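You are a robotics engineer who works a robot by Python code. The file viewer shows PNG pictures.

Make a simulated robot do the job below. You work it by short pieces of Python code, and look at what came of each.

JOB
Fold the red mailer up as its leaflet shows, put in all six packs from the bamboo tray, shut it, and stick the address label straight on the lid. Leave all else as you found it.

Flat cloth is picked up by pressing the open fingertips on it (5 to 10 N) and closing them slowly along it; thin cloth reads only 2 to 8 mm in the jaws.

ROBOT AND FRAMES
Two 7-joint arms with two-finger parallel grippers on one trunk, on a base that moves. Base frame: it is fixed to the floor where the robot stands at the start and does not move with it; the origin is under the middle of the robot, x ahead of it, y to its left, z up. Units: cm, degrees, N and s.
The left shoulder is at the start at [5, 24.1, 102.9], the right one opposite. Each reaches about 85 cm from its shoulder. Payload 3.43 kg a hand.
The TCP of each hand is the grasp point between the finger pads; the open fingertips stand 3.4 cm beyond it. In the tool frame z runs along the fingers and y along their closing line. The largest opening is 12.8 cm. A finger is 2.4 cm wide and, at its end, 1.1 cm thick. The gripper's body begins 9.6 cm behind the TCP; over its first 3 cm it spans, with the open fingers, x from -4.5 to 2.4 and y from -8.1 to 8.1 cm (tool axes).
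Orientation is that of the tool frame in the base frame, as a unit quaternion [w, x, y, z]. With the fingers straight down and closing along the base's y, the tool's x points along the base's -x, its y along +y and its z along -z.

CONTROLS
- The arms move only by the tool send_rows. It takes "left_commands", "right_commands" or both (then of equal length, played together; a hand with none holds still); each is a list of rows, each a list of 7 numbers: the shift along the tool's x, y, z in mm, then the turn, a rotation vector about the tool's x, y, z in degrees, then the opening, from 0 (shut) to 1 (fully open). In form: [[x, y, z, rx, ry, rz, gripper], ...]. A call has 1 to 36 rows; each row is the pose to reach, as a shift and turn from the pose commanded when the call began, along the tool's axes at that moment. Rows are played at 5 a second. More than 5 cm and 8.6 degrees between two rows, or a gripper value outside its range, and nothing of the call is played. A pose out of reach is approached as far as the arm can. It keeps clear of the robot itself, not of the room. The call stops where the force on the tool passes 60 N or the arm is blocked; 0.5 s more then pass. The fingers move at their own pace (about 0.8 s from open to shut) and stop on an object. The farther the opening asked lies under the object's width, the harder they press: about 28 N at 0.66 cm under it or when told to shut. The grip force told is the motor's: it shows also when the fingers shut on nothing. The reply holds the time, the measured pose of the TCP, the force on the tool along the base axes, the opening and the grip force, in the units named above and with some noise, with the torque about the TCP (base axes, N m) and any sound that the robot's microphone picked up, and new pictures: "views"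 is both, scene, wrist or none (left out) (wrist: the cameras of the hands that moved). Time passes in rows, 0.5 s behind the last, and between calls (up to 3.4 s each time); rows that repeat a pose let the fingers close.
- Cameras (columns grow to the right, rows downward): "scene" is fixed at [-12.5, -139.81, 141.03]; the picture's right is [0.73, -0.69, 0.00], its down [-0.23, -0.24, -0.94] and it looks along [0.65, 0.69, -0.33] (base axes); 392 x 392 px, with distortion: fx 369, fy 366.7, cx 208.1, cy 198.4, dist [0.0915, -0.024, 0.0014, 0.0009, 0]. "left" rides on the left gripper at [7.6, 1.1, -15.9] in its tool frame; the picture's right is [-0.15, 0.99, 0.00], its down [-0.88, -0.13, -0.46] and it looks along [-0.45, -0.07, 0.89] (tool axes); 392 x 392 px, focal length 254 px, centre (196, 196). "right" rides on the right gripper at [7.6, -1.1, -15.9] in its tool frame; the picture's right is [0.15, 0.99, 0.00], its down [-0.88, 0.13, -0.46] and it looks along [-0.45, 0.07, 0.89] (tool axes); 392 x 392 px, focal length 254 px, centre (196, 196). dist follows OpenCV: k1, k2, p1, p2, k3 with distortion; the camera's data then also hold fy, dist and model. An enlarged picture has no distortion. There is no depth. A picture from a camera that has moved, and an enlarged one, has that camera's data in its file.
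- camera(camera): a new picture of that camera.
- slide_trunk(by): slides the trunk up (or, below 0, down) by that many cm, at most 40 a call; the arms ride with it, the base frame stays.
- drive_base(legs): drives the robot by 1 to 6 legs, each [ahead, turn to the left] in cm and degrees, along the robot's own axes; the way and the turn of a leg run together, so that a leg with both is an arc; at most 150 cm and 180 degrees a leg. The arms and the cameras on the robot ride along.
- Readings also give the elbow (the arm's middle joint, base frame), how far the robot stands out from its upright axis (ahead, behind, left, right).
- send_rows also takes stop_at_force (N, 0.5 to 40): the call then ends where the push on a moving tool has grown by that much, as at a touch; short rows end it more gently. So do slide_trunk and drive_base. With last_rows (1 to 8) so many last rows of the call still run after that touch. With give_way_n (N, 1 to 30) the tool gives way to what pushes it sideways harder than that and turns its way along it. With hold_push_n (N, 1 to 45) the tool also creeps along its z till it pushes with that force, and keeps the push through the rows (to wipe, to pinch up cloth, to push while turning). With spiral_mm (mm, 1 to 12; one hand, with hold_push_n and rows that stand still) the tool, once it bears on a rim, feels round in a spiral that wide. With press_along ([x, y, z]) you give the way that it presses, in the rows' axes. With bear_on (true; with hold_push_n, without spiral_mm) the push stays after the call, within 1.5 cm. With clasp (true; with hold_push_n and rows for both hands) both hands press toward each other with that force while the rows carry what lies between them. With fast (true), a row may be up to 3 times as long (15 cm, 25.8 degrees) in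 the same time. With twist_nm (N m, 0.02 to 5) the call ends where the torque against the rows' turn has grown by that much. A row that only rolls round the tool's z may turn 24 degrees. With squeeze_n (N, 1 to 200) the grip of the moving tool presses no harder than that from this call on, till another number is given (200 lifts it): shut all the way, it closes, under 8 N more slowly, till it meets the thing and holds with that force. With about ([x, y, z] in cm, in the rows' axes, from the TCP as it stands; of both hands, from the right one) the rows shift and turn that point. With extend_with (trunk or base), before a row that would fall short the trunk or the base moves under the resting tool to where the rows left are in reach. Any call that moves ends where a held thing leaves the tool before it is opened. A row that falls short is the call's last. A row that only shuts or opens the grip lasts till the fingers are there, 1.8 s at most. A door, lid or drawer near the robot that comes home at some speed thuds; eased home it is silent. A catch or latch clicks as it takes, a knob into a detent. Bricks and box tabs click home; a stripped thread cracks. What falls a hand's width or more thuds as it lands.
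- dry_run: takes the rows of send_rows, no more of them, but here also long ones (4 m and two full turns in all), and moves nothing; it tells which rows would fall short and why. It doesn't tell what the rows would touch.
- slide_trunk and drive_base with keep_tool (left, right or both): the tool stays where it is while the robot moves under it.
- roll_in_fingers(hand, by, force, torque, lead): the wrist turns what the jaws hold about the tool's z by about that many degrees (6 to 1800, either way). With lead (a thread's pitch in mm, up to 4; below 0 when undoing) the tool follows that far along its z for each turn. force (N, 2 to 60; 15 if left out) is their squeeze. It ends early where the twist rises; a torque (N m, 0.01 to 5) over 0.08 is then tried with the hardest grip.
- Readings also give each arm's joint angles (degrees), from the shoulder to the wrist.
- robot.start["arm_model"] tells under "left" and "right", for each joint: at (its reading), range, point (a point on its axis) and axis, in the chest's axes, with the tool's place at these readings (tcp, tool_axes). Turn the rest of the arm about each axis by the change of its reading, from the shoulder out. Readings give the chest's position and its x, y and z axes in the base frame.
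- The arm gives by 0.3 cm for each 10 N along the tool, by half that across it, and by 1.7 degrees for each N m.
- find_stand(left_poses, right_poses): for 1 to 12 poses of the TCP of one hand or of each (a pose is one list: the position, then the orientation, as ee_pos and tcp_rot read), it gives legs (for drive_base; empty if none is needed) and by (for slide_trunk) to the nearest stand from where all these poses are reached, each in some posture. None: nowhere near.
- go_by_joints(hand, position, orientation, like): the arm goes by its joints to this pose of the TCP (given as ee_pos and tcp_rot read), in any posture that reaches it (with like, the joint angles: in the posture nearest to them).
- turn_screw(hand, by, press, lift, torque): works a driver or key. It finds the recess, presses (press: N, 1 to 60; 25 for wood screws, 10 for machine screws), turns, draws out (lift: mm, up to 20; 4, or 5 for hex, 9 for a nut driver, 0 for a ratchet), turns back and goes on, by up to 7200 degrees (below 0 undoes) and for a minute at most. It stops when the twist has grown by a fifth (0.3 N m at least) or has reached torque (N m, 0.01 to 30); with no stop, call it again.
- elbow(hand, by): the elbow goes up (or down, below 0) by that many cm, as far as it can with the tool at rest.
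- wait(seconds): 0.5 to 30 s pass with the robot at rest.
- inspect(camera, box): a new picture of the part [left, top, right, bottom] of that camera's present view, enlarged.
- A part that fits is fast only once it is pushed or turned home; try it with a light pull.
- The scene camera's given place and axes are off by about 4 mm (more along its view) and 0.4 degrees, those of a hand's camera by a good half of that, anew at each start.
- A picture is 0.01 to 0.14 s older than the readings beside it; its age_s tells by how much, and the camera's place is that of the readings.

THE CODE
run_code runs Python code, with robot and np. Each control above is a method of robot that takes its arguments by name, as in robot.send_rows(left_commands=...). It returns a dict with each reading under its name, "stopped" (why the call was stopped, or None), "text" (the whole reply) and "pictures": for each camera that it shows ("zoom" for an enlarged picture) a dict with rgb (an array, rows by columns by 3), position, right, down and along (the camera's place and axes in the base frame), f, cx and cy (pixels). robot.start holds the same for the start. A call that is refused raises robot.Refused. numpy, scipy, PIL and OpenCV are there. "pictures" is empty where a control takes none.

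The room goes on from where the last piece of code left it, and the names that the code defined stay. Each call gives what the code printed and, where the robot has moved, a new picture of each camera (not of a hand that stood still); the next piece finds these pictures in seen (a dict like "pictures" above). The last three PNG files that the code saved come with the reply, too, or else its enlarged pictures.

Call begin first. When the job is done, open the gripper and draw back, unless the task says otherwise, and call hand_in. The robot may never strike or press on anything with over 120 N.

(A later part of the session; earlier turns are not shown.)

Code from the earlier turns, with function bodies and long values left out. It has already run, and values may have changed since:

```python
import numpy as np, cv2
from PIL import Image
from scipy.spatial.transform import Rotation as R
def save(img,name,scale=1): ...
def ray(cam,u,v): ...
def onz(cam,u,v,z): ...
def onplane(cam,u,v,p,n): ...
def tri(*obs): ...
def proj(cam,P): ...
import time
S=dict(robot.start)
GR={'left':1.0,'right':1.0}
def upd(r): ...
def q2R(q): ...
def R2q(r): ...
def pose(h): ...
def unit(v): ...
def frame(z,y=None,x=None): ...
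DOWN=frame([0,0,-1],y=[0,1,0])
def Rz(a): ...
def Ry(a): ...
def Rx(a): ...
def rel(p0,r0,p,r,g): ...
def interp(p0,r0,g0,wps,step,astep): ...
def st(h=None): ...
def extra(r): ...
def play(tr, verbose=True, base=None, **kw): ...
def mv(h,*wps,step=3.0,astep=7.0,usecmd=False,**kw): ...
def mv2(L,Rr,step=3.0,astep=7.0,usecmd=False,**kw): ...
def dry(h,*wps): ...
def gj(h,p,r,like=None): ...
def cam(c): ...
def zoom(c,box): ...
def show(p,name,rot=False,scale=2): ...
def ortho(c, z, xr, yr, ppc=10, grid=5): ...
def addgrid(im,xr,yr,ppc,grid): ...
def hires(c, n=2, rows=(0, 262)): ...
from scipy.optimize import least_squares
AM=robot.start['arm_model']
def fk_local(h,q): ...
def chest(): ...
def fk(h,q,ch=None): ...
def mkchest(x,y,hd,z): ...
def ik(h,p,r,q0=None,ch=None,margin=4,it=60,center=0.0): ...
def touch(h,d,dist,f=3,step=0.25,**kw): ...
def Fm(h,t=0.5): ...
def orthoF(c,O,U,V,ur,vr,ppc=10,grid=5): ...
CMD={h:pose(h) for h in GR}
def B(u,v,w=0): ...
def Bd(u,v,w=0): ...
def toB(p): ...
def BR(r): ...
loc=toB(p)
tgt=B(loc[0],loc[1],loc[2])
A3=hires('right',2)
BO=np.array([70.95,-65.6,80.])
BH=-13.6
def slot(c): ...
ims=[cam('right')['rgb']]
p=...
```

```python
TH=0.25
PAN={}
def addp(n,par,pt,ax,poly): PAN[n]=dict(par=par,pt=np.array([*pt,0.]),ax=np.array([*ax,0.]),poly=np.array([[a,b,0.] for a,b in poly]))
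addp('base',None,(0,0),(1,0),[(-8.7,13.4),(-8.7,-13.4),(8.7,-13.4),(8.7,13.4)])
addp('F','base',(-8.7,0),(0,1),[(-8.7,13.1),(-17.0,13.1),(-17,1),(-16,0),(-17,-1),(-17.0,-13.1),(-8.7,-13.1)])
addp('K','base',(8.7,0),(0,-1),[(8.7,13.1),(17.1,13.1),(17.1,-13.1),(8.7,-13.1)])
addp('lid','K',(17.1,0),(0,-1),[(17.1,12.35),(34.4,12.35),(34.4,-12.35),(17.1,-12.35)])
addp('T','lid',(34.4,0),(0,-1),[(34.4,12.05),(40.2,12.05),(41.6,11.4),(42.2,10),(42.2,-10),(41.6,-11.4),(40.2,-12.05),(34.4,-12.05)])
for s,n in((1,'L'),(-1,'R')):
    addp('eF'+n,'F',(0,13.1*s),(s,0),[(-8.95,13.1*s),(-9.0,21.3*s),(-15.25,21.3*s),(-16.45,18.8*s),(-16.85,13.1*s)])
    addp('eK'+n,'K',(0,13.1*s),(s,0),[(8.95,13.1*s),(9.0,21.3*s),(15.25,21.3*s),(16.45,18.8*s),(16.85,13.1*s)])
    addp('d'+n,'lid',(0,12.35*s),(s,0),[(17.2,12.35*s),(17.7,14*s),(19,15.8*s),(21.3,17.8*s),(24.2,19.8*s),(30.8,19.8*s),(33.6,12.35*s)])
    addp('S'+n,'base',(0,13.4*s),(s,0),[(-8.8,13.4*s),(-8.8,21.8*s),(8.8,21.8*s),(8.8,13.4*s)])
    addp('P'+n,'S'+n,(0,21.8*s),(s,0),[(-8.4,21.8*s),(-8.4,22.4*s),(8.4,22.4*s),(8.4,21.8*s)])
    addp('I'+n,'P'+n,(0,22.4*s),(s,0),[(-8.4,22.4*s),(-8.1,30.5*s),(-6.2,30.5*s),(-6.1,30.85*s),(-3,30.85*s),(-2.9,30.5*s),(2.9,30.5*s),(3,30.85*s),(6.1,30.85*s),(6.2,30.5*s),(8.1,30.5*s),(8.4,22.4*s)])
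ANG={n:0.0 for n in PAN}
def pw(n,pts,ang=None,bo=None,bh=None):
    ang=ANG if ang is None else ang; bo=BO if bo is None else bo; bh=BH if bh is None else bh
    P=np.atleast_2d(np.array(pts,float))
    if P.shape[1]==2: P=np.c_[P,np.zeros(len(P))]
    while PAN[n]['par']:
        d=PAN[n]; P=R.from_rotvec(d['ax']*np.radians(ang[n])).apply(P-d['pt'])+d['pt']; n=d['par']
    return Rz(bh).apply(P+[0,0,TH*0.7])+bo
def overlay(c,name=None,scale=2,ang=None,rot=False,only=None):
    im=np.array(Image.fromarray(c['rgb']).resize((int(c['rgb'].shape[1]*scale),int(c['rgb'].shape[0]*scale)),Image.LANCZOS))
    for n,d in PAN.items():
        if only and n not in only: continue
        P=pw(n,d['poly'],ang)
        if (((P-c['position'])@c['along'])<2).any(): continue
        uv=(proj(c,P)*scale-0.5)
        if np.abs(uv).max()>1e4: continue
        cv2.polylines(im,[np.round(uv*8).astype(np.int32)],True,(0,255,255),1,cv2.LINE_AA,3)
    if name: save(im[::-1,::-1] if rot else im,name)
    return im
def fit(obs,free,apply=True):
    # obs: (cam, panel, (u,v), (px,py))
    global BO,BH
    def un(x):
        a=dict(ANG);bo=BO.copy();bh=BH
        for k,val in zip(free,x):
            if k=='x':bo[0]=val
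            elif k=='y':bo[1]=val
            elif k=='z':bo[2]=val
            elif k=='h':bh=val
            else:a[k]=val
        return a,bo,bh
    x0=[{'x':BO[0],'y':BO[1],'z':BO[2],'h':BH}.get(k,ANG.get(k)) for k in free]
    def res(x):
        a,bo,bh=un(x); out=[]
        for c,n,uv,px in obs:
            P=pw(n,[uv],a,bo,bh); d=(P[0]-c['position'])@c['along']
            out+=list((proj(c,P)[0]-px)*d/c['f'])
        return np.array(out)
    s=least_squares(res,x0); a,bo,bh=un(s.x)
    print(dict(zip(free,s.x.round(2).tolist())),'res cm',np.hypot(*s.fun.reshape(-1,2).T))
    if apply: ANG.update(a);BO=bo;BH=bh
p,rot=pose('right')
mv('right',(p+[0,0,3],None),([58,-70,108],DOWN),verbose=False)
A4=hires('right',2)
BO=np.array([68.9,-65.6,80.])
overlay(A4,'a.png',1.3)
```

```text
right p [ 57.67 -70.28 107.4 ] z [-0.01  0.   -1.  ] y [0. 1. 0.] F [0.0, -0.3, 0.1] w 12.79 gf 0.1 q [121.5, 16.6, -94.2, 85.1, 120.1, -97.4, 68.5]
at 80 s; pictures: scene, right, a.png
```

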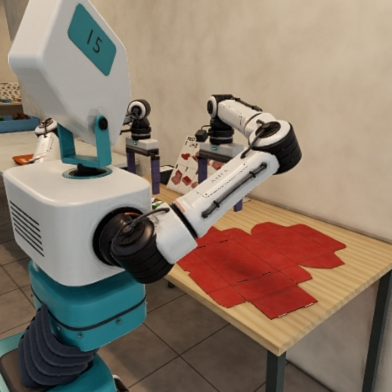

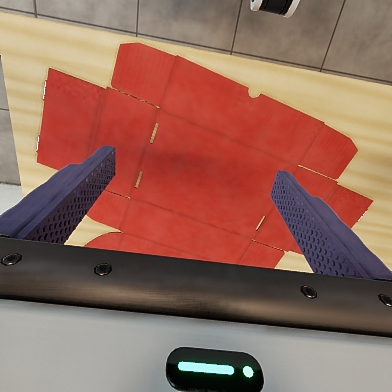

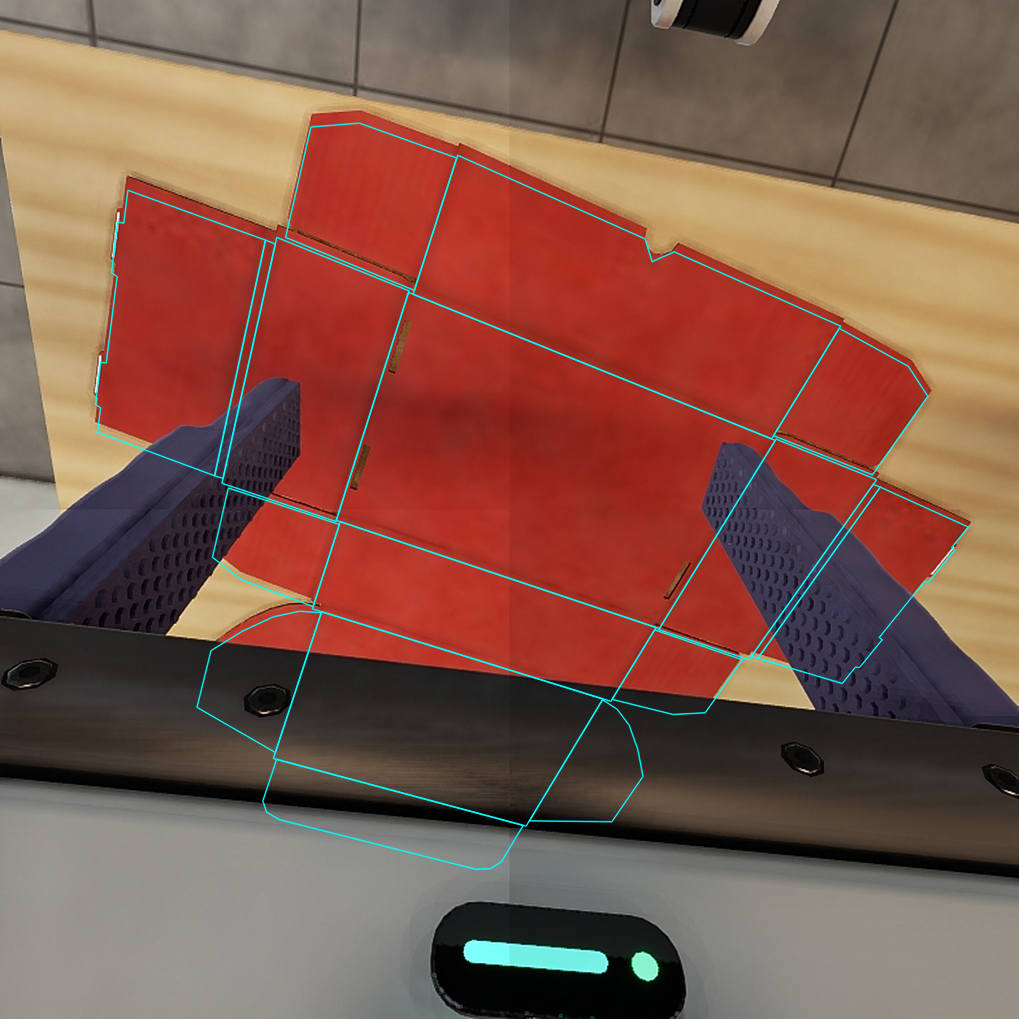

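```python
from scipy.optimize import minimize
def classify(c):
    im=c['rgb'].astype(np.float32); r,g,b=im[...,0],im[...,1],im[...,2]
    red=(r>35)&(g<0.47*r)&(b<0.47*r)&(g-b<0.17*r)
    wood=(r>80)&(g>0.6*r)&(g<0.97*r)&(b<0.85*g)
    return red,wood
def mpw(ang,bo,bh):
    T={'base':(Rz(bh).as_matrix(),bo+[0,0,TH*0.7])}; out={}
    for n,d in PAN.items():
        if d['par']:
            A,t=T[d['par']]; a=np.radians(ang[n]); k=d['ax']; K=np.array([[0,-k[2],k[1]],[k[2],0,-k[0]],[-k[1],k[0],0]])
            Ri=np.eye(3)+np.sin(a)*K+(1-np.cos(a))*K@K; T[n]=(A@Ri,t+A@(d['pt']-Ri@d['pt']))
        A,t=T[n]; out[n]=d['poly']@A.T+t
    return out
def render(c,polys):
    m=np.zeros(c['rgb'].shape[:2],np.uint8)
    for n,P in polys.items():
        d=(P-c['position'])@c['along']
        if (d<1).all(): continue
        if (d<1).any():
            Q=[]
            for i in range(len(P)):
                j=(i+1)%len(P)
                if d[i]>=1:Q.append(P[i])
                if (d[i]>=1)!=(d[j]>=1):Q.append(P[i]+(P[j]-P[i])*(1-d[i])/(d[j]-d[i]))
            P=np.array(Q)
        uv=np.clip(proj(c,P)-0.5,-2e4,2e4)
        cv2.fillPoly(m,[np.round(uv*16).astype(np.int32)],255,cv2.LINE_8,4)
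    return m>127
def afit(cams,free,apply=True,step=1.0):
    global BO,BH
    cl=[classify(c) for c in cams]
    def un(x):
        a=dict(ANG);bo=BO.copy();bh=BH
        for k,val in zip(free,x):
            if k=='x':bo[0]+=val
            elif k=='y':bo[1]+=val
            elif k=='z':bo[2]+=val
            elif k=='h':bh+=val*3
            else:a[k]+=val*8
        return a,bo,bh
    def cost(x):
        P=mpw(*un(x)); s=0
        for c,(red,wood) in zip(cams,cl):
            m=render(c,P); s+=np.count_nonzero(red&~m)+np.count_nonzero(wood&m)
        return s
    x=np.zeros(len(free)); c0=cost(x)
    for sc in (step,step/3):
        s=minimize(cost,x,method='Nelder-Mead',options=dict(initial_simplex=np.vstack([x,x+np.eye(len(x))*sc]),xatol=0.01,fatol=2,maxfev=150*len(x))); x=s.x
    a,bo,bh=un(x)
    print('fit',c0,'->',s.fun,'BO',bo,'BH %.2f'%bh,{k:round(a[k],1) for k in free if k in a})
    if apply: ANG.update(a);BO=bo;BH=bh
t=time.time(); afit([A4],['x','y','h']); print(time.time()-t)
L4=hires('left',2); afit([L4],['x','y','h'],apply=False)
SC=zoom('scene',[170,170,370,370]); afit([SC],['x','y','h'],apply=False)
overlay(A4,'a.png',1);overlay(L4,'b.png',1);overlay(SC,'c.png',2)
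```

```text
fit 10901 -> 4562.0 BO [ 68.35 -65.62  80.  ] BH -13.91 {}
0.45999932289123535
fit 7151 -> 6366.0 BO [ 68.39 -65.3   80.  ] BH -13.71 {}
fit 3113 -> 417.0 BO [ 69.51 -65.06  80.  ] BH -13.97 {}
at 80 s; pictures: a.png, b.png, c.png
```

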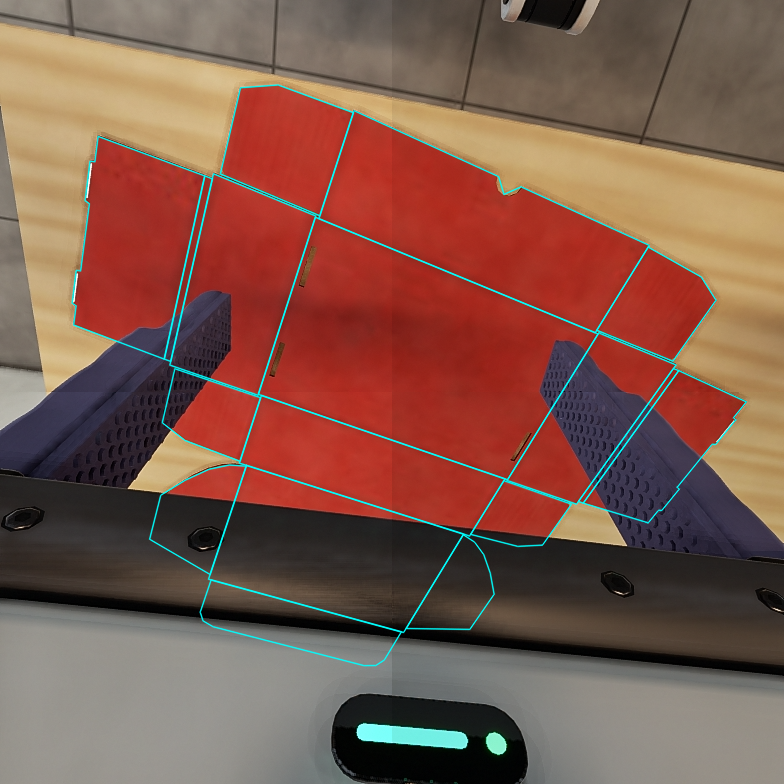

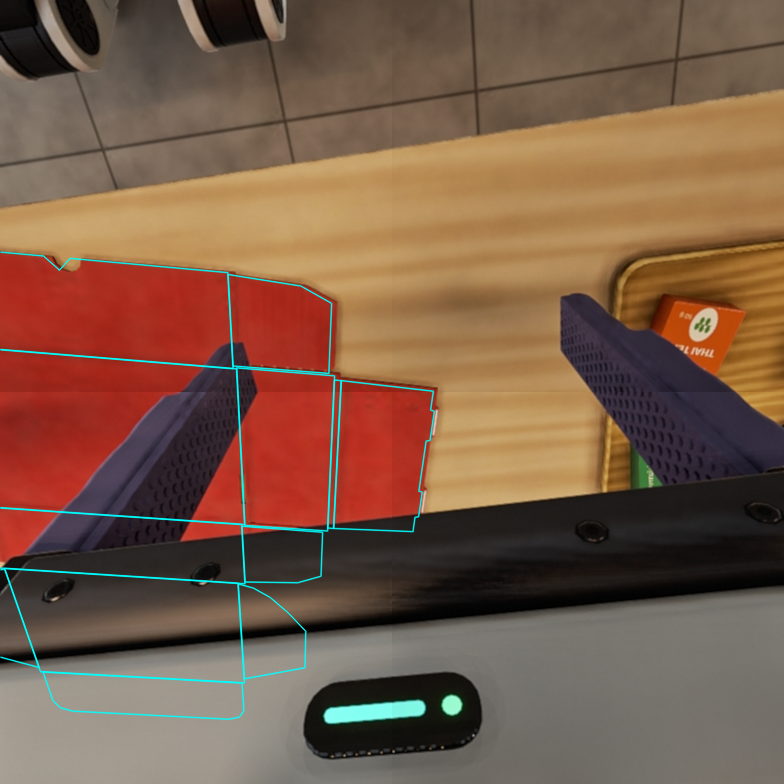

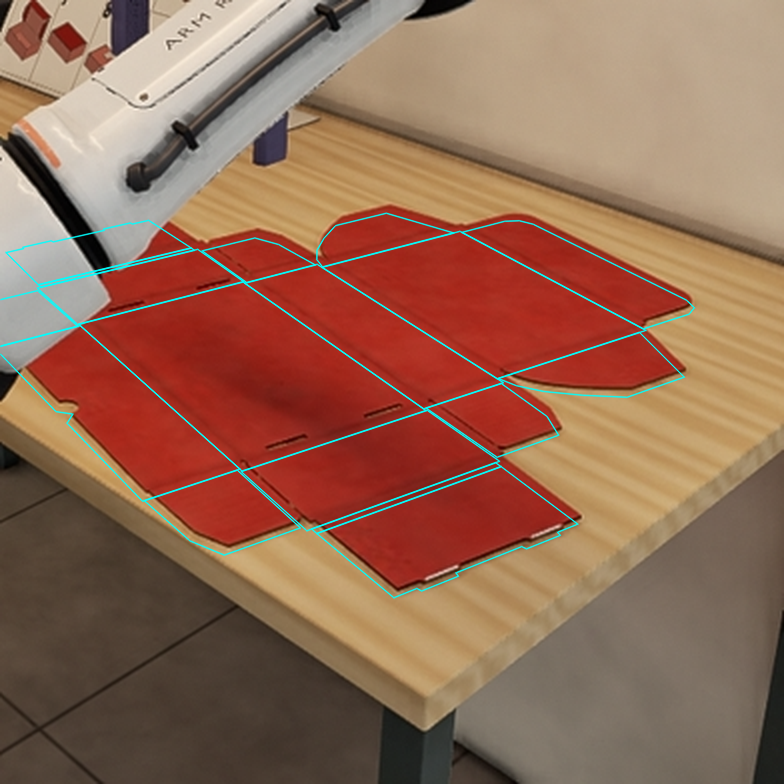

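```python
def press(h,pos,rot,g,f=10,via=None,up=5):
    pos=np.array(pos,float)
    wps=(via or [])+[(pos+[0,0,up],rot,g),(pos+[0,0,0.7],rot,g)]
    mv(h,*wps,verbose=False)
    touch(h,[0,0,-1],2,3,0.2,verbose=False)
    pa=pose(h)[1].inv().apply([0,0,-1])
    return mv(h,(None,None,None,4),hold_push_n=f,press_along=[float(a) for a in pa],bear_on=True)
press('right',B(-2,-8,3.7),BR(DOWN),0.3,12)
mv('left',(B(-19,9,12),BR(DOWN),0.0),(B(-19,9,4.2),None),verbose=False)
touch('left',[0,0,-1],2,3,0.2,verbose=False)
print(toB(pose('left')[0]))
```

```text
right p [ 64.59 -72.62  84.16] z [-0.  0. -1.] y [0.24 0.97 0.  ] F [0.7, -0.5, -0.2] w 3.79 gf 0.1 q [99.6, 17.0, -109.1, 83.1, 101.7, -75.1, 75.7]
STOPPED stopped in row 5 (right hand): the force on the tool changed by as much as was asked; the commanded pose now lies on the row's line, as far along as the tool got
right p [ 64.53 -72.67  83.72] z [ 0.  0. -1.] y [0.24 0.97 0.  ] F [0.0, 0.0, 0.2] w 3.79 gf 0.2 q [99.2, 17.0, -109.2, 83.1, 101.1, -74.8, 75.8]
>> right joints allow a turn about the tool's z of: [100.0, -240.0]
right p [ 64.53 -72.65  83.7 ] z [ 0.  0. -1.] y [0.24 0.97 0.  ] F [-0.7, -0.8, 13.0] w 3.85 gf 0.9 q [99.0, 16.9, -109.1, 82.9, 100.9, -74.9, 75.8]
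left p [ 52.07 -52.35  84.28] z [-0. -0. -1.] y [ 0.24  0.97 -0.  ] F [-0.1, 0.0, -0.9] w 0.01 gf 19.5 q [100.6, 39.2, -107.5, 120.5, -88.2, 76.5, -113.1]
STOPPED stopped in row 6 (left hand): the force on the tool changed by as much as was asked; the commanded pose now lies on the row's line, as far along as the tool got
left p [ 52.08 -52.27  83.41] z [-0. -0. -1.] y [ 0.24  0.97 -0.  ] F [0.5, 0.1, 0.1] w 0.01 gf 19.2 q [99.5, 39.3, -108.1, 120.4, -89.5, 75.9, -113.0]
[-19.     9.05   3.41]
at 90 s; pictures: scene, right, left
```

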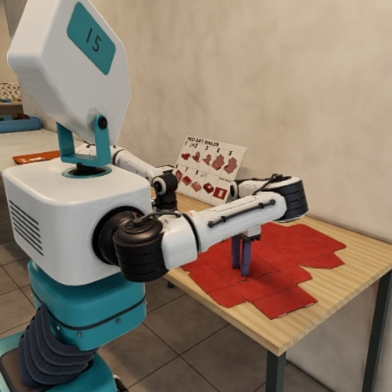

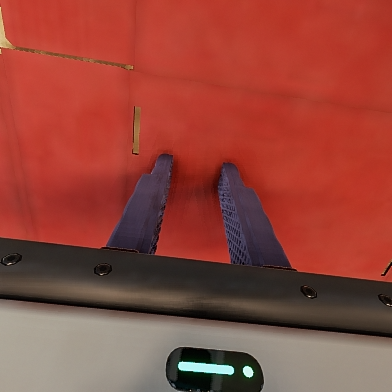

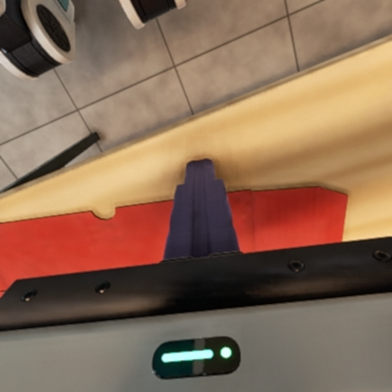

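```python
p,rot=pose('left')
mv('left',(p+[0,0,0.04],None),verbose=False)
touch('left',Bd(1,0,0),1.5,3,0.12,verbose=False)
print(toB(pose('left')[0]),Fm('left'),S['right_force'])
pa=[float(a) for a in pose('left')[1].inv().apply(Bd(1,0,0))]
mv('left',(None,None,None,4),hold_push_n=4,press_along=pa)
print(toB(pose('left')[0]))
p,rot=pose('left')
mv('left',(p+Bd(0.05,0,1.0),None),(p+Bd(0.25,0,2.0),None),step=0.2,hold_push_n=4,press_along=pa)
print(toB(pose('left')[0]),Fm('left'),S['right_force'])
```

```text
left p [ 52.08 -52.27  83.42] z [-0. -0. -1.] y [ 0.24  0.97 -0.  ] F [-0.8, 0.0, 0.0] w 0.01 gf 19.1 q [99.5, 39.3, -108.1, 120.4, -89.5, 75.9, -113.0]
STOPPED stopped in row 10 (left hand): the force on the tool changed by as much as was asked; the commanded pose now lies on the row's line, as far along as the tool got
left p [ 52.87 -52.45  83.43] z [ 0.  0. -1.] y [0.24 0.97 0.  ] F [0.3, 0.6, 1.1] w 0.01 gf 18.9 q [99.2, 38.6, -107.8, 118.5, -89.2, 76.0, -114.2]
[-18.19   9.06   3.43] [1.7 0.1 1.9] [-2.5, -1.7, 11.6]
>> left joints allow a turn about the tool's z of: [50.0, -280.0]
left p [ 53.   -52.48  83.39] z [-0.01  0.   -1.  ] y [ 0.24  0.97 -0.  ] F [-3.2, 1.3, 3.2] w 0.01 gf 18.9 q [99.1, 38.4, -107.7, 117.9, -88.8, 76.2, -114.6]
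[-18.06   9.07   3.39]
>> left joints allow a turn about the tool's z of: [50.0, -290.0]
left p [ 54.57 -52.71  85.29] z [-0. -0. -1.] y [ 0.24  0.97 -0.  ] F [-0.3, 0.0, -1.0] w 0.01 gf 19.2 q [100.6, 37.4, -105.7, 114.8, -85.9, 78.2, -117.1]
[-16.48   9.22   5.29] [-0.5 -0.1 -0.5] [0.1, 0.3, 11.6]
at 97 s; pictures: scene, left
```

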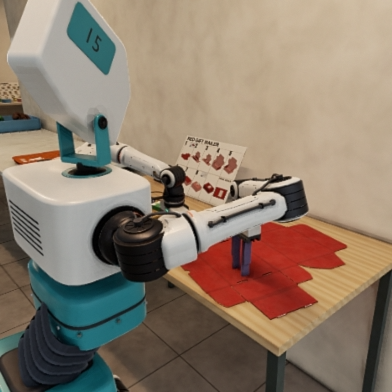

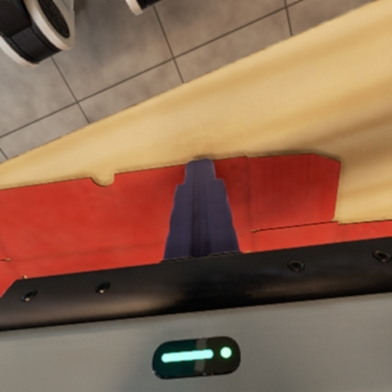

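```python
pl,_=pose('left');pr,_=pose('right')
mv2([(pl+[0,0,6],None),([56,-42,100],BR(DOWN))],[(pr+[0,0,3],None),([58,-80,104],BR(DOWN),1.0)],verbose=False)
A=hires('right',2); afit([A],['x','y','h'])
mv2([(B(-10.6,23.3,10),BR(DOWN),0),(B(-10.6,23.3,4.2),None)],[(B(10.4,-25,10),BR(DOWN),0),(B(10.4,-25,4.2),None)],verbose=False)
for h in GR: touch(h,[0,0,-1],2,2.5,0.15,verbose=False)
```

```text
left p [ 55.8  -42.16 100.21] z [-0.    0.01 -1.  ] y [0.24 0.97 0.01] F [-0.4, -0.5, 0.2] w 0.01 gf 19.3 q [115.3, 53.8, -96.4, 111.1, -71.1, 98.2, -135.2]
right p [ 57.84 -80.11 103.51] z [-0.  0. -1.] y [ 0.24  0.97 -0.  ] F [-0.2, 0.1, -0.1] w 12.8 gf 0.1 q [119.8, 33.8, -98.9, 98.2, 115.6, -94.5, 76.3]
fit 6448 -> 4676.0 BO [ 68.31 -65.47  80.  ] BH -14.11 {}
left p [ 63.7  -40.32  83.92] z [ 0. -0. -1.] y [0.24 0.97 0.  ] F [0.7, 0.2, 0.3] w 0.01 gf 19.5 q [97.9, 48.7, -106.9, 96.7, -86.0, 78.6, -146.1]
right p [ 72.46 -92.22  84.11] z [-0.  0. -1.] y [0.24 0.97 0.  ] F [0.8, 0.5, 0.1] w 0.0 gf 19.4 q [95.4, 33.1, -106.7, 66.1, 100.1, -79.4, 44.5]
STOPPED stopped in row 7 (left hand): the force on the tool changed by as much as was asked; the commanded pose now lies on the row's line, as far along as the tool got
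left p [ 63.89 -40.42  83.32] z [ 0.  0. -1.] y [0.24 0.97 0.  ] F [0.2, 0.2, 0.0] w 0.01 gf 19.2 q [97.2, 48.3, -107.0, 96.1, -86.4, 78.0, -146.2]
STOPPED stopped in row 8 (right hand): the force on the tool changed by as much as was asked; the commanded pose now lies on the row's line, as far along as the tool got
right p [ 72.4  -92.44  83.41] z [-0.  0. -1.] y [ 0.24  0.97 -0.  ] F [0.0, -0.7, 0.3] w 0.0 gf 19.5 q [94.6, 33.1, -106.6, 66.2, 99.6, -78.8, 44.6]
at 106 s; pictures: scene, right, left, 130_zoom.png, 131_zoom.png, 132_zoom.png
```

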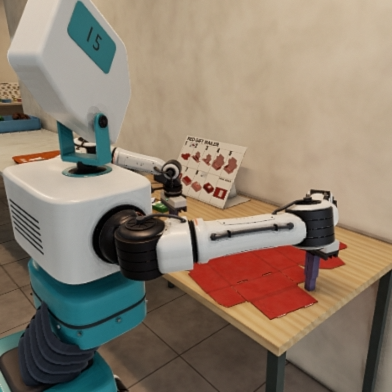

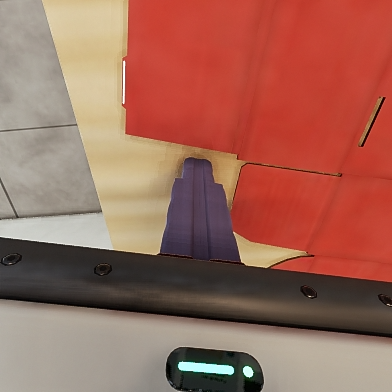

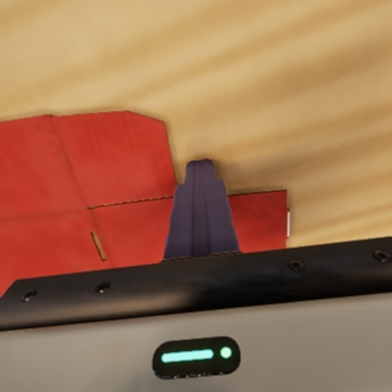

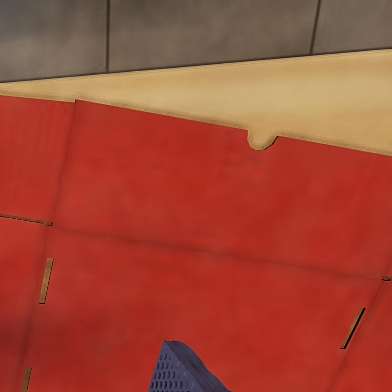

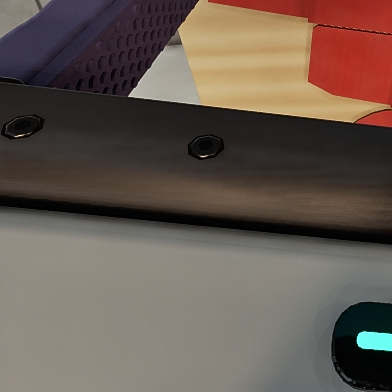

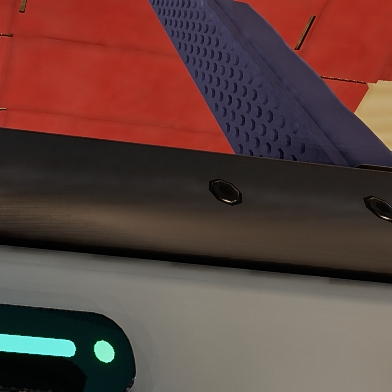

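```python
B0,H0=BO.copy(),BH; B1,H1=np.array([66,-81,80.]),-45.
def cage(s0,s1,locs,n=16,**kw):
    global BO,BH
    W={h:[] for h in locs}
    for s in np.linspace(s0,s1,n+1):
        BO=B0+(B1-B0)*s;BH=H0+(H1-H0)*s
        for h in locs: W[h].append((B(*locs[h]),BR(DOWN)))
    return mv2(W['left'],W['right'],step=1.0,verbose=False,**kw)
locs={'left':(-9.9,22.6,3.38),'right':(9.8,-24.8,3.44)}
cage(0,0.5,locs,stop_at_force=12)
SC=zoom('scene',[170,170,392,392]); overlay(SC,'a.png',2)
```

```text
left p [ 69.76 -48.5   83.49] z [-0.  0. -1.] y [ 0.49  0.87 -0.  ] F [-0.8, 0.0, -0.7] w 0.01 gf 19.9 q [94.0, 30.1, -103.5, 77.4, -83.9, 79.8, -162.1]
right p [ 63.55 -99.45  83.44] z [ 0.    0.01 -1.  ] y [0.5  0.87 0.01] F [2.3, 2.4, 2.4] w 0.0 gf 19.5 q [99.4, 55.0, -109.9, 91.6, 95.4, -77.3, 63.6]
at 112 s; pictures: scene, right, left, a.png
```

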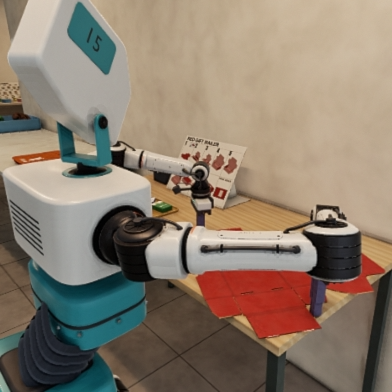

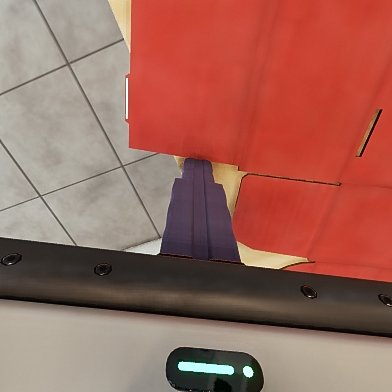

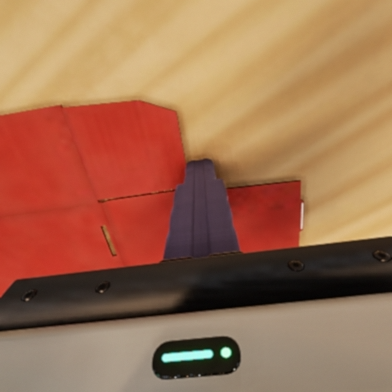

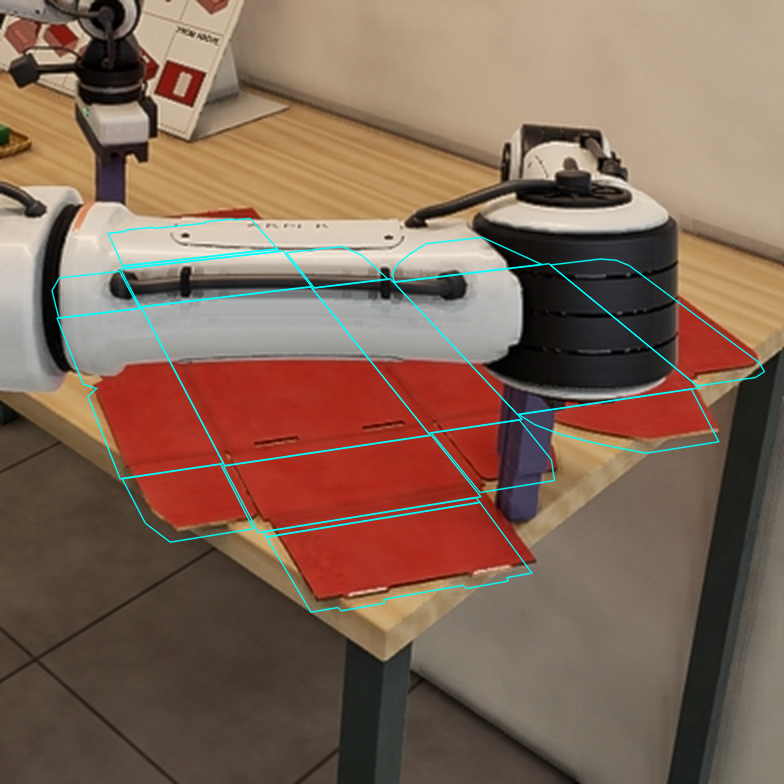

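```python
sp=np.array([-12.5,-139.81,141.03])
d1=unit(np.array([78.4,-67.2,80.2])-sp); d2=unit(np.array([78.4-1.17,-67.2-0.42,80.2])-sp)
SCR=R.from_rotvec(np.cross(d1,d2)); print(np.degrees(SCR.magnitude()))
def fixsc(p):
    p=dict(p)
    for k in('right','down','along'): p[k]=SCR.apply(p[k])
    return p
def cam(c):
    p=robot.camera(camera=c)['pictures'][c]; return fixsc(p) if c=='scene' else p
def zoom(c,box):
    p=robot.inspect(camera=c,box=[int(b) for b in box])['pictures']['zoom']; return fixsc(p) if c=='scene' else p
WL=[];WR=[]
for s in np.linspace(0.5,1,17)[1:]:
    BO=B0+(B1-B0)*s;BH=H0+(H1-H0)*s
    WL.append((B(-9.9,22.6,3.38),Rz(-29)*DOWN)); WR.append((B(9.8,-24.8,3.42),BR(DOWN)))
mv2(WL,WR,step=1.2,verbose=False,stop_at_force=12)
pl,_=pose('left');pr,_=pose('right')
mv2([(pl+Bd(-.5,.5,0),None),(pl+Bd(-.5,.5,5),None),([62,-60,104],Rz(-25)*DOWN,1.0)],[(pr+Bd(.7,0,0),None),(pr+Bd(.7,0,6),None),([58,-98,106],Rz(-10)*DOWN,1.0)],verbose=False)
A=hires('right',2);L=hires('left',2); afit([A,L],['x','y','h'])
SC=zoom('scene',[170,170,392,392]); overlay(SC,'a.png',2); overlay(A,'b.png',1)
```

```text
0.29794681151534674
STOPPED stopped in row 15 (left hand): the force on the tool changed by as much as was asked; the commanded pose now lies on the row's line, as far along as the tool got
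left p [ 73.85 -56.01  83.4 ] z [ 0.  0. -1.] y [0.49 0.87 0.  ] F [0.7, -0.3, -0.4] w 0.01 gf 19.6 q [92.1, 13.2, -101.9, 56.7, -81.9, 81.5, -165.2]
right p [  56.77 -104.67   83.21] z [-0. -0. -1.] y [ 0.68  0.74 -0.  ] F [0.3, -1.3, -1.2] w 0.0 gf 19.3 q [103.6, 70.5, -112.9, 104.7, 91.8, -79.2, 74.7]
left p [ 61.97 -60.15 104.11] z [ 0. -0. -1.] y [ 0.42  0.91 -0.  ] F [0.0, 0.1, -0.9] w 12.8 gf 0.0 q [113.3, 18.9, -91.7, 82.5, -69.0, 98.4, -138.8]
right p [ 58.18 -97.87 106.28] z [ 0.  0. -1.] y [0.18 0.98 0.  ] F [0.6, -0.1, -0.4] w 12.78 gf 0.0 q [121.7, 56.3, -97.3, 95.6, 109.6, -107.1, 50.2]
fit 19272 -> 7717.0 BO [ 66.18 -79.67  80.  ] BH -41.88 {}
at 119 s; pictures: scene, right, left, a.png, b.png
```

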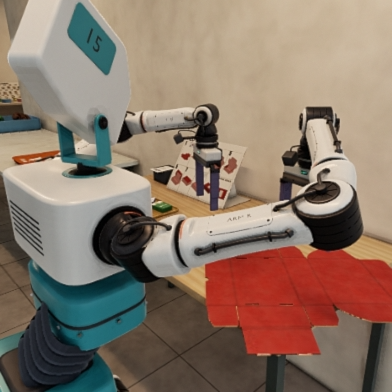

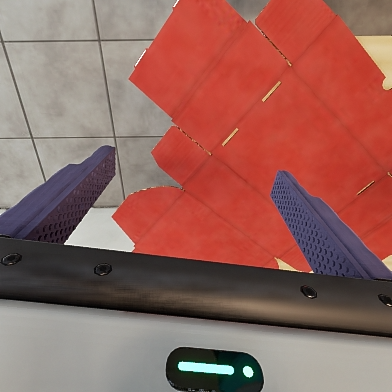

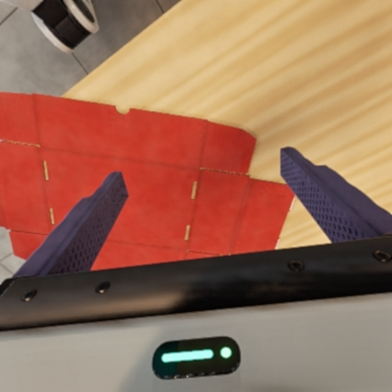

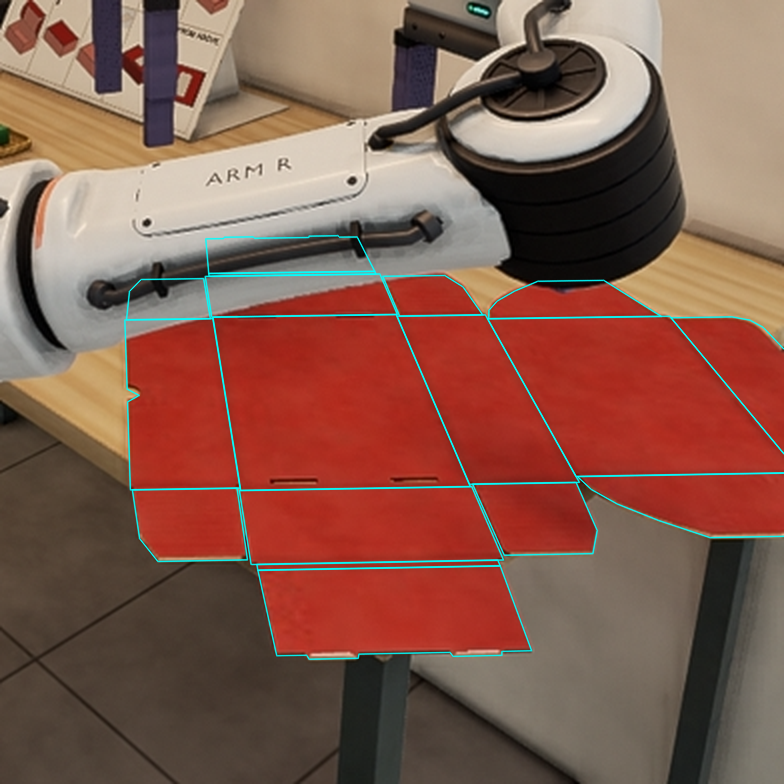

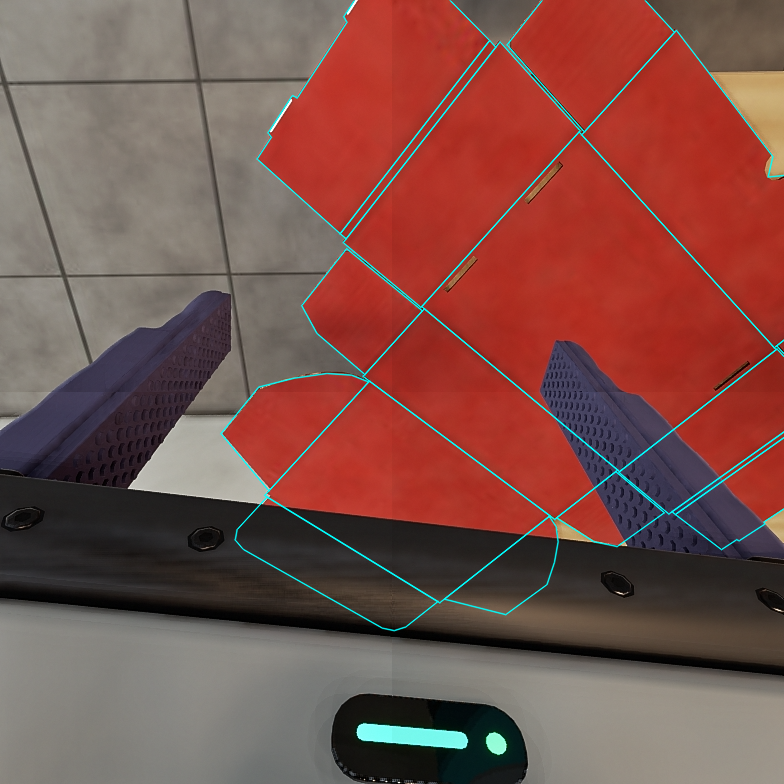

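```python
def tip2tcp(tip,rot): return np.array(tip)-rot.apply([0,0,3.4])
def chk(h,wps,q0=None,ch=None,center=0.5,pr=True):
    q=q0; out=[]
    for w in wps:
        q,e,a=ik(h,w[0],w[1],q,ch,center=center); out.append(q)
        if pr: print(np.round(w[0],1),np.round(q).astype(int),'OK' if e<0.2 and a<1 else 'FAIL %.1f %.1f'%(e,a),'elb',fk(h,q,ch)[2][3].round(0))
    return out
RH=BR(frame([0,1,0],x=[0,0,1])); RH2=BR(frame([0,1,0],x=[0,0,-1]))
def backpt(th,r,v,off=1.5):
    t=np.radians(th); return B(8.7+r*np.cos(t)+off*np.sin(t),v,r*np.sin(t)-off*np.cos(t))
for rot in (RH,RH2):
    print('--')
    W=[(tip2tcp(B(23,-24,-2),rot),rot)]+[(tip2tcp(backpt(th,r,-9.8),rot),rot) for th,r in((0,14.3),(30,12),(60,10),(90,10),(120,10))]
    for q0 in ([80,50,-90,70,0,0,0],[80,50,-90,70,100,-70,-100]):
        chk('right',W,q0); print()
LH=BR(Ry(-45)*DOWN)
chk('left',[(tip2tcp(B(2,0,1),LH),LH)])
```

```text
--
[  65.  -115.4   78. ] [  35   45  -13   13  -41   96 -118] FAIL 0.5 1.0 elb [  33. -112.   94.]
[  74.5 -104.9   78.5] [  37   36  -17   25  -42   79 -114] OK elb [  36. -108.   92.]
[  72.1 -102.7   84.7] [  19   45  -11   61  -39   63 -100] OK elb [  28. -112.   90.]
[ 68.5 -99.5  87.9] [  6  49  -4  82 -39  53 -93] OK elb [  23. -113.   91.]
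[ 65.  -96.3  90. ] [ -5  50   3  97 -41  46 -88] OK elb [  19. -113.   91.]
[ 61.1 -92.8  89.4] [-15  46   8 107 -46  42 -86] OK elb [  15. -112.   90.]

[  65.  -115.4   78. ] [  41   50  -74    6   14   94 -124] FAIL 3.8 7.8 elb [  33. -112.   95.]
[  74.5 -104.9   78.5] [  49   35  -61    6   -3   86 -122] FAIL 0.3 1.0 elb [  40. -106.   94.]
[  72.1 -102.7   84.7] [  52   35  -31    6  -35   95 -117] FAIL 2.8 9.2 elb [  41. -107.   96.]
[ 68.5 -99.5  87.9] [  58   35 -143    6   73  111 -121] FAIL 3.4 23.7 elb [  40. -107.   96.]
[ 65.  -96.3  90. ] [  59   33 -143    6   72  111 -122] FAIL 7.1 25.9 elb [  41. -106.   96.]
[ 61.1 -92.8  89.4] [  51   31  -65    6   -1  111 -123] FAIL 9.8 29.7 elb [  41. -104.   94.]

--
[  65.  -115.4   78. ] [ 40  50 -72   6  13  94  56] FAIL 3.8 7.7 elb [  33. -112.   95.]
[  74.5 -104.9   78.5] [ 50  35 -62   6  -2  86  58] FAIL 0.3 1.0 elb [  40. -106.   94.]
[  72.1 -102.7   84.7] [  55   30   78    6 -146  100   63] FAIL 2.8 9.2 elb [  40. -107.   96.]
[ 68.5 -99.5  87.9] [ 53  31  23   6 -89 104  65] FAIL 5.3 17.3 elb [  41. -107.   97.]
[ 65.  -96.3  90. ] [ 53  30  25   6 -91 110  65] FAIL 7.7 24.4 elb [  41. -106.   96.]
[ 61.1 -92.8  89.4] [ 51  31 -65   6  -1 111  57] FAIL 9.8 29.7 elb [  41. -104.   94.]

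[  65.  -115.4   78. ] [  35   42   19    6  107  -99 -116] FAIL 3.0 6.9 elb [  34. -111.   93.]
[  74.5 -104.9   78.5] [  48   30   32    6   84  -90 -119] FAIL 0.3 1.0 elb [  40. -107.   94.]
[  72.1 -102.7   84.7] [  53   31   38    6   76  -98 -115] FAIL 2.8 9.3 elb [  41. -107.   96.]
[ 68.5 -99.5  87.9] [  54   31   40    6   73 -105 -115] FAIL 5.3 17.3 elb [  41. -107.   97.]
[ 65.  -96.3  90. ] [  54   29   39    6   75 -111 -115] FAIL 7.7 24.4 elb [  41. -106.   96.]
[ 61.1 -92.8  89.4] [  50   30  -45    6  160 -111 -122] FAIL 9.9 29.5 elb [  41. -105.   94.]

[ 65.9 -79.4  83.4] [  87    8 -106   96 -138   50 -111] OK elb [ 51. -39. 108.]
at 119 s; pictures: none, as the robot has not moved
```

```python
def ik(h,p,r,q0=None,ch=None,margin=3,it=None,center=0.5):
    rg=np.array(AM[h]['range']); lo=rg[:,0]+margin; hi=rg[:,1]-margin
    q0=np.clip(np.array(S[h+'_joint angles'] if q0 is None else q0,float),lo+.1,hi-.1); Rt=r.as_matrix(); p=np.array(p,float)
    mid=(lo+hi)/2; half=(hi-lo)/2; ch=ch or chest()
    def res(q):
        pp,M,pts,axs=fk(h,q,ch)
        return np.r_[pp-p,R.from_matrix(M@Rt.T).as_rotvec()*20,(q-q0)*0.002,center*0.2*((q-mid)/half)**3]
    def jac(q):
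        pp,M,pts,axs=fk(h,q,ch)
        return np.r_[np.cross(axs,pp-pts).T*np.pi/180,axs.T*20*np.pi/180,np.eye(7)*0.002,np.diag(center*0.6*((q-mid)/half)**2/half)]
    s=least_squares(res,q0,jac,bounds=(lo,hi),max_nfev=80); q=s.x
    pp,M,pts,axs=fk(h,q,ch)
    return q,float(np.linalg.norm(p-pp)),float(np.degrees(R.from_matrix(Rt@M.T).magnitude()))
def trunk(by):
    r=upd(robot.slide_trunk(by=float(by))); 
    for h in GR: CMD[h]=pose(h)
    print(extra(r),S['chest position'],S['trunk travel left (down, up)'])
def drive(legs,**kw):
    r=upd(robot.drive_base(legs=[[float(a),float(b)] for a,b in legs],**kw))
    for h in GR: CMD[h]=pose(h)
    print(extra(r),S['robot x, y, heading'],S['chest position'])
trunk(-8)
mv('right',([52,-120,98],Rz(0)*DOWN,0.0),verbose=False)
W=[(tip2tcp(B(20,-30,12),RH),RH),(tip2tcp(B(22,-22,-2.5),RH),RH)]+[(tip2tcp(backpt(th,r,-9.8),RH),RH) for th,r in((0,14.3),(30,12),(60,10),(90,10),(120,10))]
qs=chk('right',W,[35,45,-15,40,-40,90,-115])
dry('right',W[0],W[1],W[2])
```

```text
[14.8, -65.4, 102.56] [-19.8, 20.3]
right p [  52.01 -120.03   97.89] z [-0.  0. -1.] y [0. 1. 0.] F [0.7, 0.0, 0.6] w 0.01 gf 19.2 q [136.7, 78.0, -111.0, 82.8, 96.4, -115.8, 3.5]
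[  58.8 -117.9   92. ] [ -5  61  30  69 -38  83 -81] OK elb [  19. -117.   88.]
[  65.6 -113.3   77.5] [ 16  47   9  50 -48  84 -98] OK elb [  27. -113.   83.]
[  74.5 -104.9   78.5] [ 27  39   0  52 -55  72 -94] OK elb [  32. -109.   82.]
[  72.1 -102.7   84.7] [ 18  44   3  73 -53  63 -81] OK elb [  28. -111.   82.]
[ 68.5 -99.5  87.9] [  7  47   8  91 -53  55 -73] OK elb [  24. -113.   82.]
[ 65.  -96.3  90. ] [ -2  49  13 105 -55  49 -67] OK elb [  20. -113.   82.]
[ 61.1 -92.8  89.4] [-12  46  17 116 -58  44 -65] OK elb [  16. -112.   82.]
right hand would fall short: row 1 (row 1: joint 3, 6 at its end (1 is at the shoulder); short by 5.4 cm and 84.0 degrees; another posture of the arm reaches the last pose; with extend_with the robot looks for a place from which the rows are in reach)
at 122 s; pictures: scene, right, left
```

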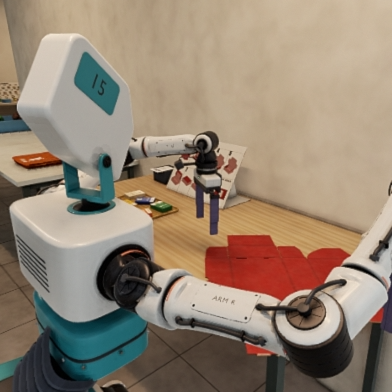

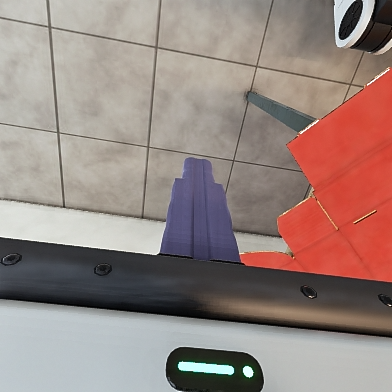

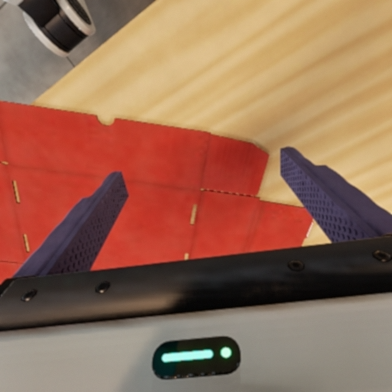

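```python
press('left',tip2tcp(B(1.5,1,1.15),LH),LH,0.9,18)
p=tip2tcp(B(20,-31,17),RH)
q,e,a=ik('right',p,RH,[20,65,-15,70,-10,85,-115],center=0.05); print(q,e,a,fk('right',q)[2][3])
gj('right',p,RH,like=q)
```

```text
left p [ 65.95 -78.52  84.19] z [ 0.52 -0.47 -0.71] y [0.67 0.75 0.  ] F [-0.5, 0.1, 1.0] w 11.5 gf 0.0 q [97.7, 11.1, -100.8, 100.2, -124.3, 53.3, -115.7]
STOPPED stopped in row 6 (left hand): the force on the tool changed by as much as was asked; the commanded pose now lies on the row's line, as far along as the tool got
left p [ 66.1  -78.4   83.59] z [ 0.52 -0.47 -0.71] y [0.67 0.75 0.  ] F [0.0, 0.2, 0.5] w 11.5 gf 0.1 q [96.9, 11.2, -101.2, 100.1, -125.2, 52.9, -115.4]
>> left joints allow a turn about the tool's z of: [110.0, -340.0]
left p [ 66.17 -78.59  83.56] z [ 0.54 -0.48 -0.69] y [0.67 0.74 0.  ] F [-0.5, 0.5, 16.7] w 11.5 gf 0.0 q [96.1, 11.4, -101.4, 100.4, -127.9, 52.1, -114.2]
[-13.33  69.83  33.1   69.84 -27.05  79.9  -79.91] 0.0017871701079150628 0.006528820107816215 [  18.02 -119.1    92.66]
>> 
right p [  57.98 -118.63   97.08] z [0.67 0.74 0.  ] y [ 0.74 -0.67  0.  ] F [-0.1, 0.0, 1.0] w 0.01 gf 19.3 q [35.6, 99.3, -54.5, 70.9, 17.3, 77.1, -105.3]
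at 133 s; pictures: scene, right, left
```

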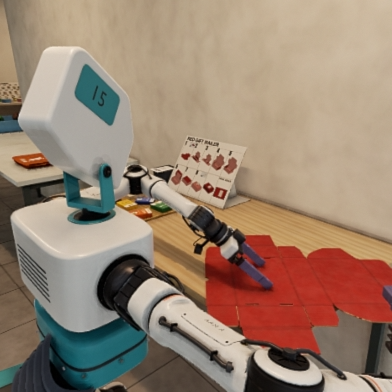

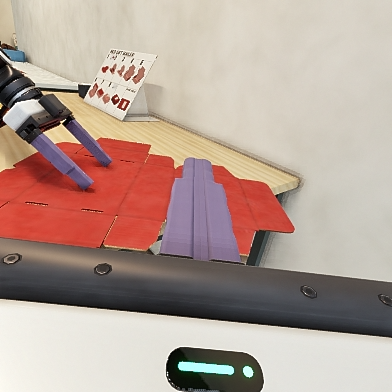

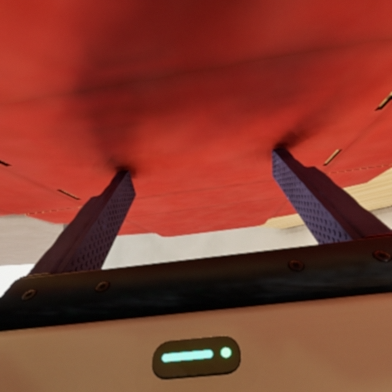

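```python
mv('right',(tip2tcp(B(22,-24,6),RH),RH),(tip2tcp(B(22,-23,-2.2),RH),RH),step=2,verbose=False)
print(S['right_elbow'])
mv('right',(tip2tcp(B(23,-9.9,-2.2),RH),RH),step=1.0,stop_at_force=5)
print(S['right_elbow'])
```

```text
right p [  64.93 -114.02   77.56] z [ 0.67  0.75 -0.  ] y [ 0.75 -0.67 -0.  ] F [0.1, -0.3, 0.2] w 0.01 gf 19.6 q [31.5, 71.0, -54.9, 52.8, 7.3, 75.0, -117.7]
[25.86, -118.44, 91.14]
>> right joints allow a turn about the tool's z of: [300.0, -70.0]
right p [  74.39 -105.02   77.88] z [ 0.66  0.75 -0.01] y [ 0.75 -0.66 -0.  ] F [0.2, 0.7, -0.1] w 0.01 gf 19.8 q [44.0, 59.4, -58.4, 54.3, -0.8, 60.6, -113.0]
[31.77, -115.62, 88.7]
at 142 s; pictures: scene, right
```

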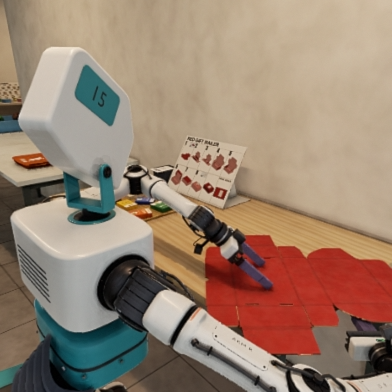

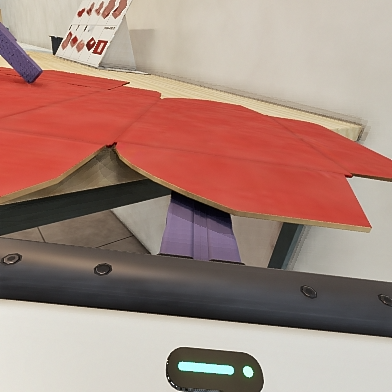

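```python
def offf(th): t=np.radians(th); return 1.2*abs(np.cos(t))+1.1*abs(np.sin(t))+0.0
def rb(th): return float(np.interp(th,[0,8,40,70,130],[14.3,14.3,11,9.5,9]))
def arcK(a,b,n): return [(tip2tcp(backpt(th,rb(th),-9.9,offf(th)),RH),RH) for th in np.linspace(a,b,n+1)[1:]]
for a,b in((-2,10),(10,25),(25,50)):
    mv('right',*arcK(a,b,6),step=1.2,stop_at_force=12,verbose=False)
    print(b,Rz(-BH).apply(Fm('right')),Rz(-BH).apply(S['left_force']))
ANG['K']=50
c=cam('right'); overlay(c,'a.png',2)
```

```text
right p [  74.25 -104.75   81.01] z [0.67 0.74 0.  ] y [ 0.74 -0.67  0.  ] F [1.6, -0.8, -1.6] w 0.01 gf 19.4 q [44.3, 63.2, -57.2, 61.2, -0.5, 56.6, -110.7]
10 [ 1.49  0.13 -1.6 ] [-0.39  0.59 18.6 ]
right p [  72.78 -103.61   84.09] z [0.67 0.74 0.  ] y [ 0.74 -0.67  0.  ] F [2.7, -2.6, -1.6] w 0.01 gf 19.6 q [43.0, 69.0, -55.9, 71.7, 0.8, 51.5, -109.1]
25 [ 3.11 -0.03 -2.1 ] [-0.13  0.29 18.9 ]
right p [  69.63 -100.66   86.97] z [ 0.67  0.75 -0.  ] y [ 0.75 -0.67 -0.  ] F [2.8, -2.5, -0.6] w 0.01 gf 19.8 q [38.7, 77.1, -53.3, 87.1, 5.8, 43.3, -110.7]
50 [ 2.64 -0.99 -1.3 ] [ 0.06 -0.22 18.1 ]
at 150 s; pictures: scene, right, a.png
```

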